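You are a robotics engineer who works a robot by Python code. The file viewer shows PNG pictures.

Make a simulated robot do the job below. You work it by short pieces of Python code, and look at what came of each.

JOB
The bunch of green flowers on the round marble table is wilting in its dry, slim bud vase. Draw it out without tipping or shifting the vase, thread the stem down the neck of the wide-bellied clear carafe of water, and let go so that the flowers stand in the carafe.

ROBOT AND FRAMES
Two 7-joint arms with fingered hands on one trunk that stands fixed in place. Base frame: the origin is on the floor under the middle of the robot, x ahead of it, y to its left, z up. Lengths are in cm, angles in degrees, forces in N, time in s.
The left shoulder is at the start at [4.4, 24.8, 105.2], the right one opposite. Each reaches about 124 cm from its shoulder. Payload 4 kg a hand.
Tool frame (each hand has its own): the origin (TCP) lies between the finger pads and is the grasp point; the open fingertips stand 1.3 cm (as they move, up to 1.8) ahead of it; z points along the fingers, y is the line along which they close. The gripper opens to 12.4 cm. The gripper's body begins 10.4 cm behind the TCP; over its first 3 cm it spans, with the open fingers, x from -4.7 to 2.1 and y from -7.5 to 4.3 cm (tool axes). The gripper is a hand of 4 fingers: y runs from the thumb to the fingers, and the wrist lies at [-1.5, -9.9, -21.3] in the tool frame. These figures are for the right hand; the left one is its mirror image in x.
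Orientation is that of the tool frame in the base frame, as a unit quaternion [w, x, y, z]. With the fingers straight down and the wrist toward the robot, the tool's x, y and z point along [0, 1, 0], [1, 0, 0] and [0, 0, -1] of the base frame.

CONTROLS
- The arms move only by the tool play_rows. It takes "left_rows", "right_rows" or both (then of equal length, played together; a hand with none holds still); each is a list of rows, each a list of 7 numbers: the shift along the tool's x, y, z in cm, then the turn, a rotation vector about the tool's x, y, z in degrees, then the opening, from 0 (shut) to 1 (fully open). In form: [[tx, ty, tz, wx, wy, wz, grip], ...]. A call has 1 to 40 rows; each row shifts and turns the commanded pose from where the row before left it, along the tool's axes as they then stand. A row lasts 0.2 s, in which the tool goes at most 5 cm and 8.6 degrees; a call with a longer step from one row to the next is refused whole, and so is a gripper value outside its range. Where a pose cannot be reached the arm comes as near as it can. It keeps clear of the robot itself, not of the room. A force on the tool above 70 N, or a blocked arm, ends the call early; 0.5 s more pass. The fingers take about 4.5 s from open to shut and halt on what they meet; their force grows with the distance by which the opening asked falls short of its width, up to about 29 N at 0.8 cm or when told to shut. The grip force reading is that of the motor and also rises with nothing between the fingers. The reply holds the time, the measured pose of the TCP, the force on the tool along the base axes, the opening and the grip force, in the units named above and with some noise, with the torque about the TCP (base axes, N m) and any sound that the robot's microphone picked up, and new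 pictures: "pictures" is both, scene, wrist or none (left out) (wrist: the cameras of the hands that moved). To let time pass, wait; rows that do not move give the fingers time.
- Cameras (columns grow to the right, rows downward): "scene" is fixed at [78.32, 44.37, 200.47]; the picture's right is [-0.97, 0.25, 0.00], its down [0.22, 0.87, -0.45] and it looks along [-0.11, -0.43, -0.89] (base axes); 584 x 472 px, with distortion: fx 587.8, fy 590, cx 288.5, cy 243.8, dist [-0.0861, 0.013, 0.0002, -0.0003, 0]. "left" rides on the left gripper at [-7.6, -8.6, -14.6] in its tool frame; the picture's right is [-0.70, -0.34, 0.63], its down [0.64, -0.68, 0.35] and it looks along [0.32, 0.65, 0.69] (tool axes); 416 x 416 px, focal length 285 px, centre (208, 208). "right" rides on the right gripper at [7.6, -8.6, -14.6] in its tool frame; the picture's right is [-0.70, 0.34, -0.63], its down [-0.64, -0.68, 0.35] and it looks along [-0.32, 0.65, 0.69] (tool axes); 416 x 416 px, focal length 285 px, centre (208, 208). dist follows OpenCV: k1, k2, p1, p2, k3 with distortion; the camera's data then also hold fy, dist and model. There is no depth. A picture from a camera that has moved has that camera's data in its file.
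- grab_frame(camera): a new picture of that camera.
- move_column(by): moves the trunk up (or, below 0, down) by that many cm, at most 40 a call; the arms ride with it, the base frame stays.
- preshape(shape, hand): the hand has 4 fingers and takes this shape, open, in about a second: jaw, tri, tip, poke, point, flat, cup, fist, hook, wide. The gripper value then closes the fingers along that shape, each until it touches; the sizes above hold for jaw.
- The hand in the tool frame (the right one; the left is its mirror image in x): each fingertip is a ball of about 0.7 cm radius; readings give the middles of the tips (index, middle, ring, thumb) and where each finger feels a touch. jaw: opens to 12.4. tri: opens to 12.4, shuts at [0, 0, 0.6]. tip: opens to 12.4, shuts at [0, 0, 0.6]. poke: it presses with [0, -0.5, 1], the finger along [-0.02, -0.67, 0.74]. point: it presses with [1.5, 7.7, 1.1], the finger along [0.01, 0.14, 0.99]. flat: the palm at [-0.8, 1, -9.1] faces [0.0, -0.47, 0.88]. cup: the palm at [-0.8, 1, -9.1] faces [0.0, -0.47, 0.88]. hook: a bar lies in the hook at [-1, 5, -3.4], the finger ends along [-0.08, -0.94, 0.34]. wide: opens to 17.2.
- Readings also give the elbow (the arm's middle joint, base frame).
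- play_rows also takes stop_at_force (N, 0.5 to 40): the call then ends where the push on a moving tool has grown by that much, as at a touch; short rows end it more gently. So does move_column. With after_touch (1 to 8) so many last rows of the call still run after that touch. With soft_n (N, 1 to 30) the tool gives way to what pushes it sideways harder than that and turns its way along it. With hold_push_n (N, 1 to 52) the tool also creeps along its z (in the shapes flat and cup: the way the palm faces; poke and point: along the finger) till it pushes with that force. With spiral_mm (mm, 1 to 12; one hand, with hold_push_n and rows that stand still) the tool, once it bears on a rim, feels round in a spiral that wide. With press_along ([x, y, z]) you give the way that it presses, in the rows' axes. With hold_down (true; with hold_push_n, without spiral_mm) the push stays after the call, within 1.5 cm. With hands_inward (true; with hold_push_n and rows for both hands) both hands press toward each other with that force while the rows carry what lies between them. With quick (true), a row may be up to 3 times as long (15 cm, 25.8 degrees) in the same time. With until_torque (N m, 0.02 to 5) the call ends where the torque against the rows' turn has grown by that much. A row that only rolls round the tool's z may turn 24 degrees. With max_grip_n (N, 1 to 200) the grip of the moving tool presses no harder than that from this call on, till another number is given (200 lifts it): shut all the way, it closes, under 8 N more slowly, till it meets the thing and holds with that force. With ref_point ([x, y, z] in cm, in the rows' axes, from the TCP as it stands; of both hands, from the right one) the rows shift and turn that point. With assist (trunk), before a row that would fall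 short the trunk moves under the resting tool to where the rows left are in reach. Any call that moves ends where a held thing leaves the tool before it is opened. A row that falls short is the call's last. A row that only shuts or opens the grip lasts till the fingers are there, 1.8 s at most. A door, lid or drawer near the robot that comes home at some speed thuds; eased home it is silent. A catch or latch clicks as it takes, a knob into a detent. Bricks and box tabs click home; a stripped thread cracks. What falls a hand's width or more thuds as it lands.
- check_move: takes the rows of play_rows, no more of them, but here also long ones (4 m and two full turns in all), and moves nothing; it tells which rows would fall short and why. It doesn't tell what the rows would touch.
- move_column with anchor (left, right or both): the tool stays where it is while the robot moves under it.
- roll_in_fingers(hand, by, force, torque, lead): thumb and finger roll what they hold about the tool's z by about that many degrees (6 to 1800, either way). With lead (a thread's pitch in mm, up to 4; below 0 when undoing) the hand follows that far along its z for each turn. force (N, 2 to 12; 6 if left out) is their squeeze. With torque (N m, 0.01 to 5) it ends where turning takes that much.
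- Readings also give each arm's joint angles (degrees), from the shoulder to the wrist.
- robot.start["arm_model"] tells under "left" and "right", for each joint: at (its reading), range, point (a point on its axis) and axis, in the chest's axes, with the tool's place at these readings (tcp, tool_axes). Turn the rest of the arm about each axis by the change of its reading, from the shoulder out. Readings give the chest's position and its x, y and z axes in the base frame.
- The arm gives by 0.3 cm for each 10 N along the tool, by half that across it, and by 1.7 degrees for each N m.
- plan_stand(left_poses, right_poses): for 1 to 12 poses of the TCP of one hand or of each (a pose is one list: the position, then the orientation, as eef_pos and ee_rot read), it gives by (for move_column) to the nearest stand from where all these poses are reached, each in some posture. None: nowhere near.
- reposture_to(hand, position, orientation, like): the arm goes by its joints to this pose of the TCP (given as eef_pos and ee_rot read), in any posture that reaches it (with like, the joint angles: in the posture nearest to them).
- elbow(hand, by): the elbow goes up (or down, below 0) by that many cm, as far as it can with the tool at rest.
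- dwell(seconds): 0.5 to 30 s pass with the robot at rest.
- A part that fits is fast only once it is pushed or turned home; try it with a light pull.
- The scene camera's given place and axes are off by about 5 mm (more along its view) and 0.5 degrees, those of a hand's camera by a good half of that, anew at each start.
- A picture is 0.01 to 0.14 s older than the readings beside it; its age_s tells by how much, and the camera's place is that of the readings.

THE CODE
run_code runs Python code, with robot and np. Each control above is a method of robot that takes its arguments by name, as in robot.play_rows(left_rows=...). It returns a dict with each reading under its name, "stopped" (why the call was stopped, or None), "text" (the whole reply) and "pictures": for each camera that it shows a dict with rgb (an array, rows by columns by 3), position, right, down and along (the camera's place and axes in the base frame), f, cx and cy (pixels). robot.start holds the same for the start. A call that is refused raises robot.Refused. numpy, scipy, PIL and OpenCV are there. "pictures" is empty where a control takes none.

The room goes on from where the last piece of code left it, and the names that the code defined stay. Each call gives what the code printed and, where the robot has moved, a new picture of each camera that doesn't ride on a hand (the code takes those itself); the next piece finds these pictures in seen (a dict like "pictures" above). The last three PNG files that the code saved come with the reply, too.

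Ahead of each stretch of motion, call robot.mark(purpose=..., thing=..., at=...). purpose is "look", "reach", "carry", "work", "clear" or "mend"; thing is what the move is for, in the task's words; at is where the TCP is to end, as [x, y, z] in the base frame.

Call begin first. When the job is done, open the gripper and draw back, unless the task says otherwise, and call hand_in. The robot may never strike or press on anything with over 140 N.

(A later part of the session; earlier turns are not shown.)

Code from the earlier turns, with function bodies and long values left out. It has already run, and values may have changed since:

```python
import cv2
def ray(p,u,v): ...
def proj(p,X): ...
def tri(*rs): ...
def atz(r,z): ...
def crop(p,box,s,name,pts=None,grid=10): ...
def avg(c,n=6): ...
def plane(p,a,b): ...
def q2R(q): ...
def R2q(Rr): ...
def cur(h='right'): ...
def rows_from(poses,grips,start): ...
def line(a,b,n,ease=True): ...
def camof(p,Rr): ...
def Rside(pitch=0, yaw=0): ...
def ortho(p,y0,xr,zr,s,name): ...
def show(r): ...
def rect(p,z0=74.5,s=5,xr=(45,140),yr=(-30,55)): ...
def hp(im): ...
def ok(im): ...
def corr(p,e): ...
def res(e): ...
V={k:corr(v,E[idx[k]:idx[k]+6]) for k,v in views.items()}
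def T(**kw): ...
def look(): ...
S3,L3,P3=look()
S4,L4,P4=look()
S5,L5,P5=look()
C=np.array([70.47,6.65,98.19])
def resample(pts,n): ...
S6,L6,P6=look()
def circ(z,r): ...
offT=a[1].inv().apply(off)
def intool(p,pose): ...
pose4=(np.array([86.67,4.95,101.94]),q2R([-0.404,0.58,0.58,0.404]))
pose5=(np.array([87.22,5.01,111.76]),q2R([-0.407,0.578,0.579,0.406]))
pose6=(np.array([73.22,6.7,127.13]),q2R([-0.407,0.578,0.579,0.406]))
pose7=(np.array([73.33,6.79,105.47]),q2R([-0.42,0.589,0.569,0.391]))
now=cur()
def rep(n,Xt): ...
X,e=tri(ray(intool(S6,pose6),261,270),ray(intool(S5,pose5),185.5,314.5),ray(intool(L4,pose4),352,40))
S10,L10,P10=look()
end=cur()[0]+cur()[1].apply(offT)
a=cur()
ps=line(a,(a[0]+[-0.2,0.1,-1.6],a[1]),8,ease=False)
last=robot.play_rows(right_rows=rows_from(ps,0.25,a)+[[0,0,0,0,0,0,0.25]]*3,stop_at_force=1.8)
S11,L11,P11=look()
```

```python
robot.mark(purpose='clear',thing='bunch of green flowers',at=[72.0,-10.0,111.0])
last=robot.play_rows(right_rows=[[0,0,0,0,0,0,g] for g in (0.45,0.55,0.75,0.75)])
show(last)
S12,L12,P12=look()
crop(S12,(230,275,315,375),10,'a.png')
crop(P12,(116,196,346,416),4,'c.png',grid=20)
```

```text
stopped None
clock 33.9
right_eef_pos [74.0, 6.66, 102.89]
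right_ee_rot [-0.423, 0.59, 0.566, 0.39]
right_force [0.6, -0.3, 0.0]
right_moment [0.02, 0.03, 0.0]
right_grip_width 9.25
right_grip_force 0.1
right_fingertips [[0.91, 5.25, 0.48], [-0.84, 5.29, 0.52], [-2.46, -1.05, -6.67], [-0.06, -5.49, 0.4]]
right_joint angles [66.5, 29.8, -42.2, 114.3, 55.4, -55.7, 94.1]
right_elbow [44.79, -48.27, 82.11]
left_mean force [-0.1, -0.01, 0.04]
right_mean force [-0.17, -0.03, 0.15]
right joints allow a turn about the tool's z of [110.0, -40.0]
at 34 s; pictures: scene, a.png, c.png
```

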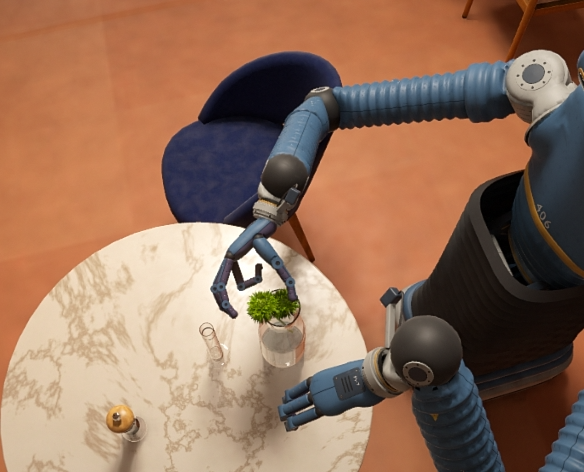

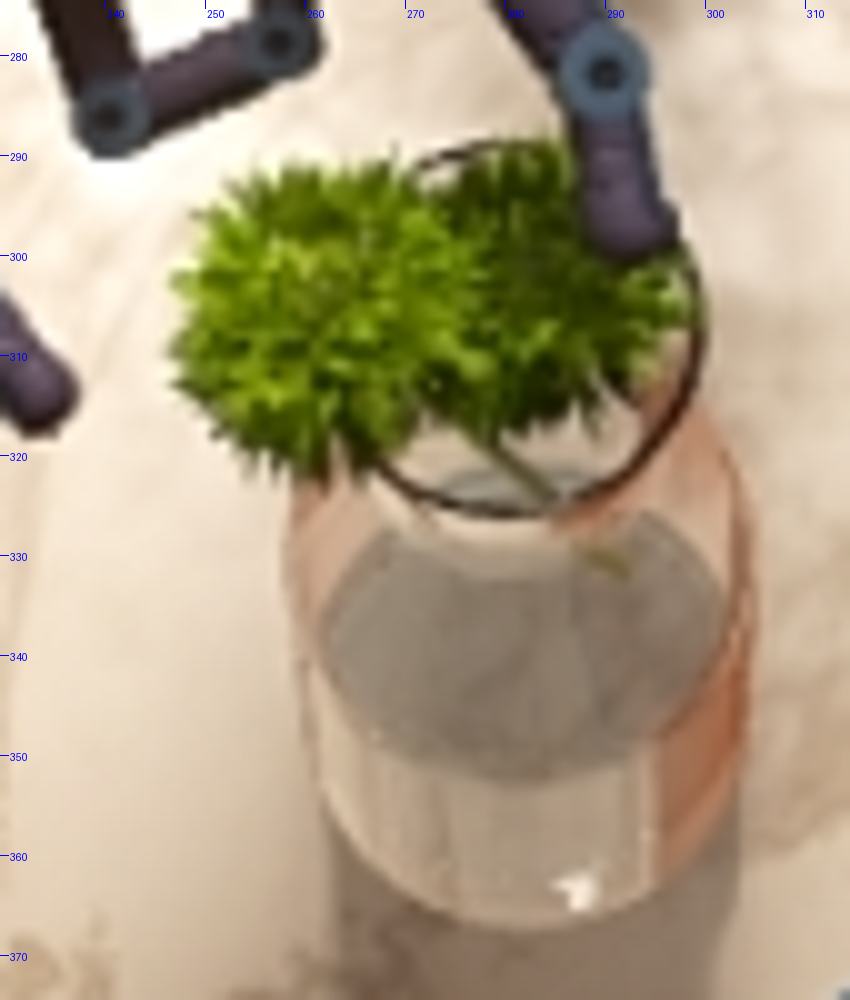

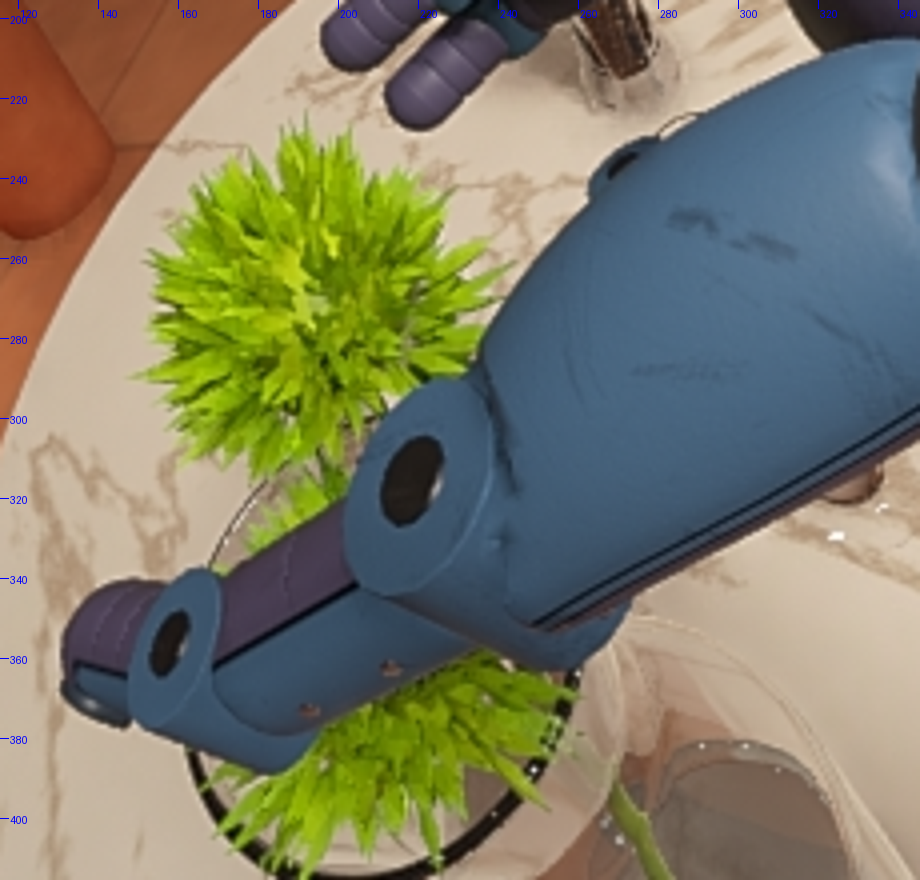

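```python
a=cur(); g=np.array([62,-17,108.])
robot.mark(purpose='clear',thing='bunch of green flowers',at=g.tolist())
print(proj(camof(g,a[1]),[[68,5.5,77.5],[70.5,6.6,73.4],[70.5,6.6,98.2]]))
c1=a[0]+[0,-10,4]; c2=a[0]+[-1,-17,5]
pts=[(1-s)**3*a[0]+3*s*(1-s)**2*c1+3*s*s*(1-s)*c2+s**3*g for s in np.linspace(0,1,80)]
rows=rows_from([(p,a[1]) for p in resample(pts,14)],list(np.linspace(0.77,1,14)),a)
ck=robot.check_move(right_rows=rows)['text']; assert 'every row is in reach' in ck, ck
last=robot.play_rows(right_rows=rows)
show(last)
S13,L13,P13=look()
crop(S13,(160,275,320,385),7,'a.png',pts=proj(S13,np.vstack([circ(98.2,3.55)[::4],[[85.13,4.92,92.21],[85.16,4.87,74.21]]])))
crop(P13,(0,0,416,416),2,'b.png',grid=50)
crop(P13,(20,180,200,370),5,'c.png',grid=20)
```

```text
[[186.86082155 334.93859272]
 [197.49159175 330.41873186]
 [116.09467195 256.35064287]]
stopped None
clock 37.7
right_eef_pos [62.12, -17.07, 108.01]
right_ee_rot [-0.424, 0.589, 0.566, 0.39]
right_force [-0.2, 0.3, -0.3]
right_moment [0.03, -0.01, 0.02]
right_grip_width 11.7
right_grip_force 0.1
right_fingertips [[0.94, 6.9, 0.49], [-0.8, 6.86, 0.49], [-2.46, -1.05, -6.67], [0.04, -6.86, 0.08]]
right_joint angles [55.2, 59.1, -22.9, 128.4, 84.0, -51.6, 84.6]
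right_elbow [27.1, -68.69, 88.08]
right joints allow a turn about the tool's z of [140.0, -240.0]
at 44 s; pictures: scene, a.png, b.png, c.png
```

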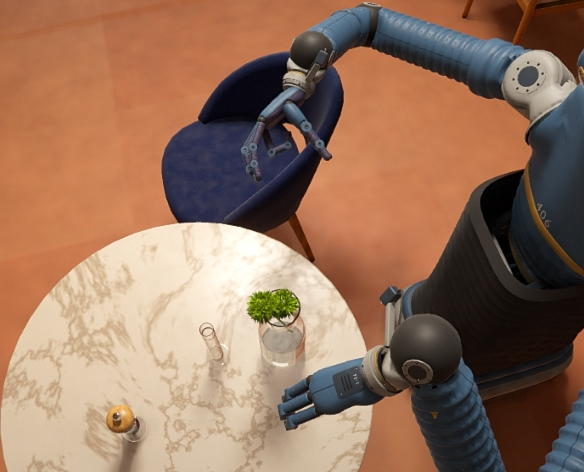

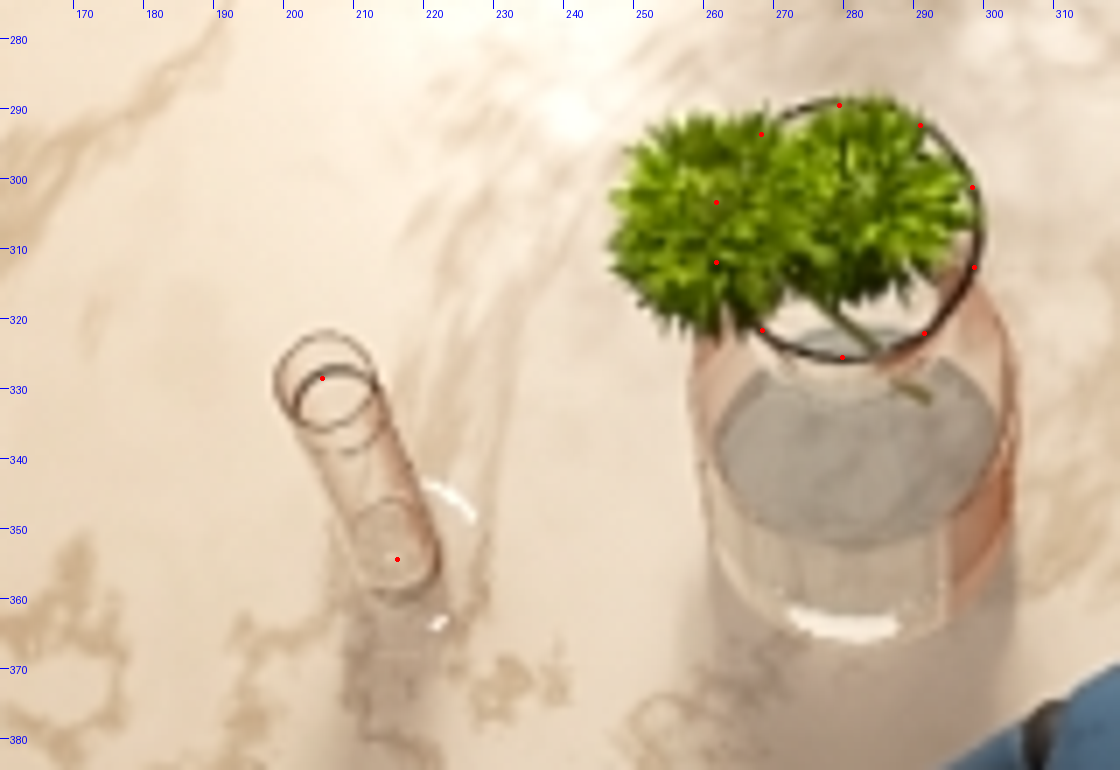

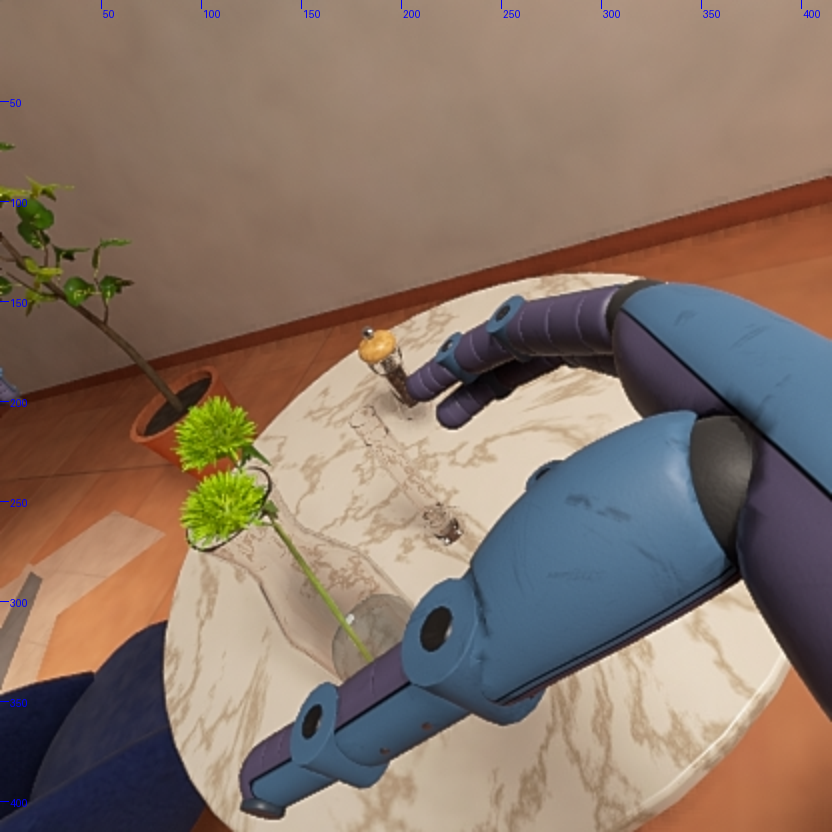

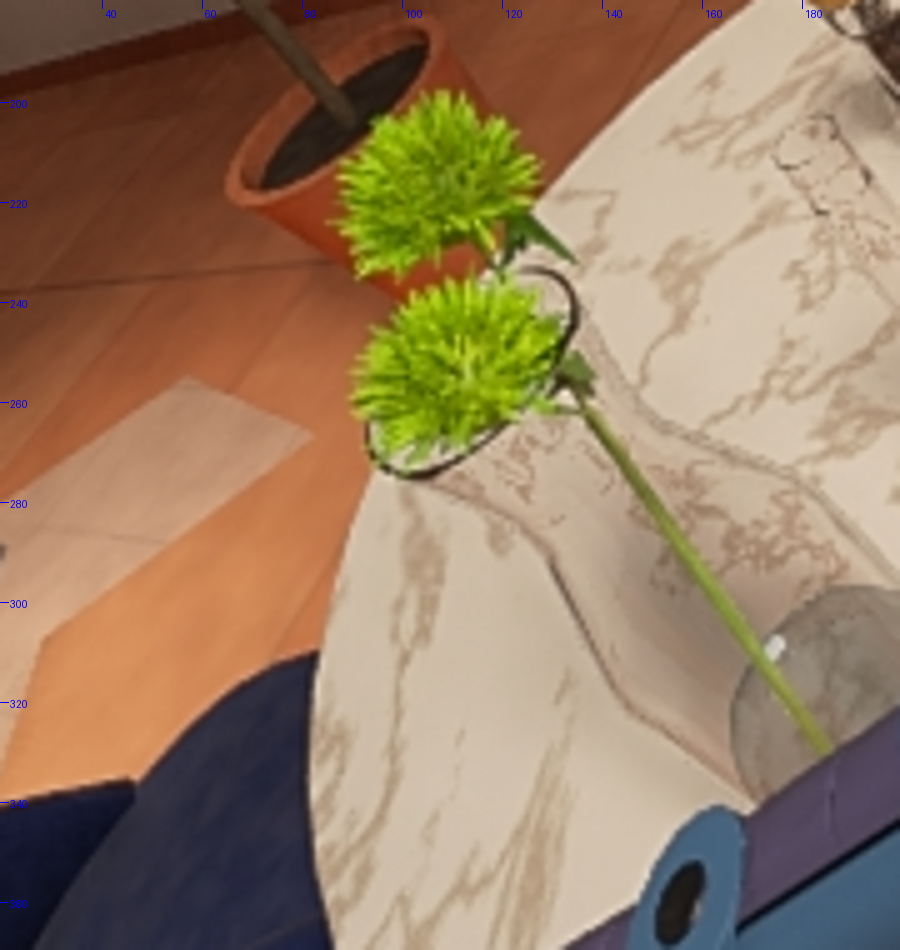

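```python
S14,L14,P14=look()
for A,B,box in ((S13,S14,(245,285,305,335)),(P13,P14,(85,195,140,280))):
    f=lambda p: cv2.cvtColor(p['rgb'][box[1]:box[3],box[0]:box[2]],cv2.COLOR_RGB2GRAY).astype(np.float32)
    print(cv2.phaseCorrelate(f(A),f(B)))
print('head2',tri(ray(S14,261,306),ray(P14,106.5,216)),'head1',tri(ray(S14,283,302.5),ray(P14,110,253)))
crop(S14,(160,275,320,385),7,'a.png')
crop(P14,(70,180,220,360),5,'c.png',grid=20)
```

```text
((-0.0008098682195338824, 0.00849981552546808), 1.001842643737793)
((-0.0011173601503138286, -0.015646955571376964), 0.9975285846215707)
head2 (array([ 74.16613513,   7.02175423, 102.43208604]), [0.1, 0.1]) head1 (array([69.92522304,  6.17052474, 99.12817305]), [0.08, 0.08])
at 51 s; pictures: a.png, c.png
```

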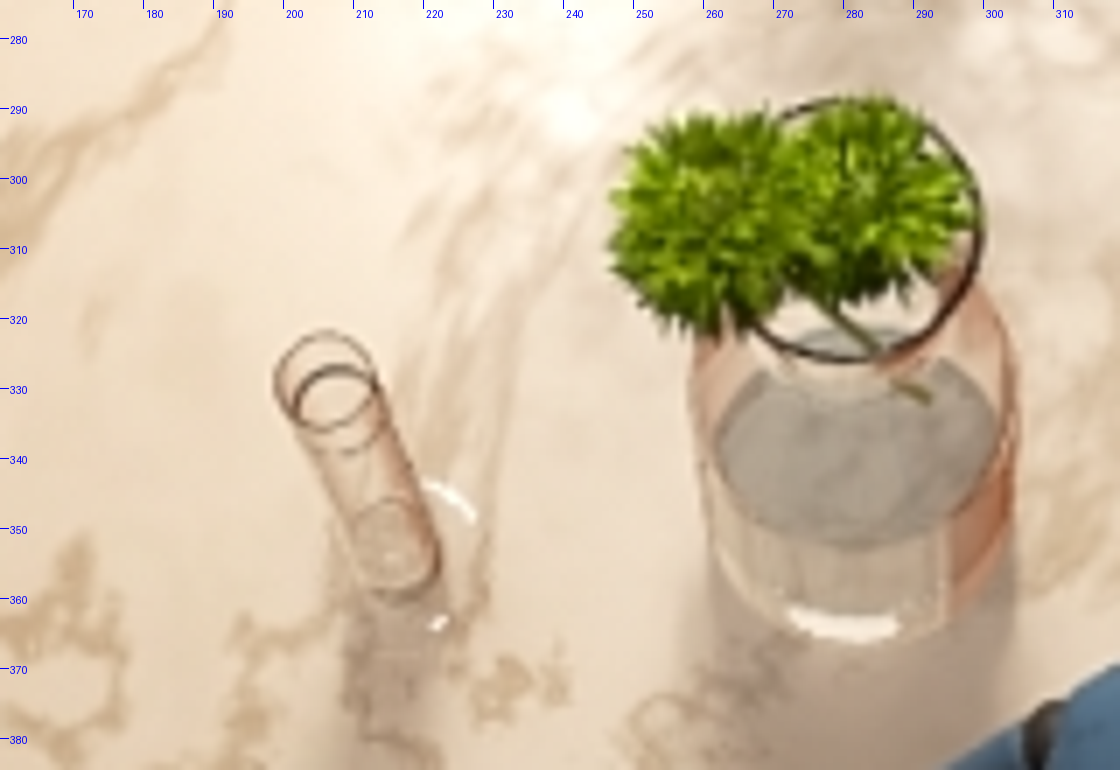

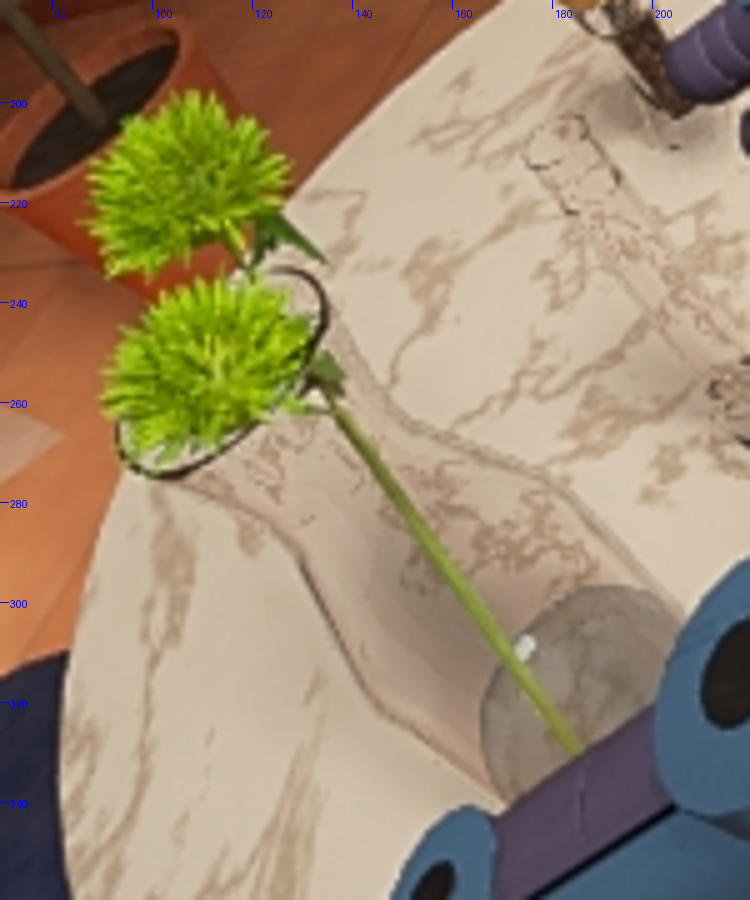

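Request:
hand_in()

```text
Handed in.
```

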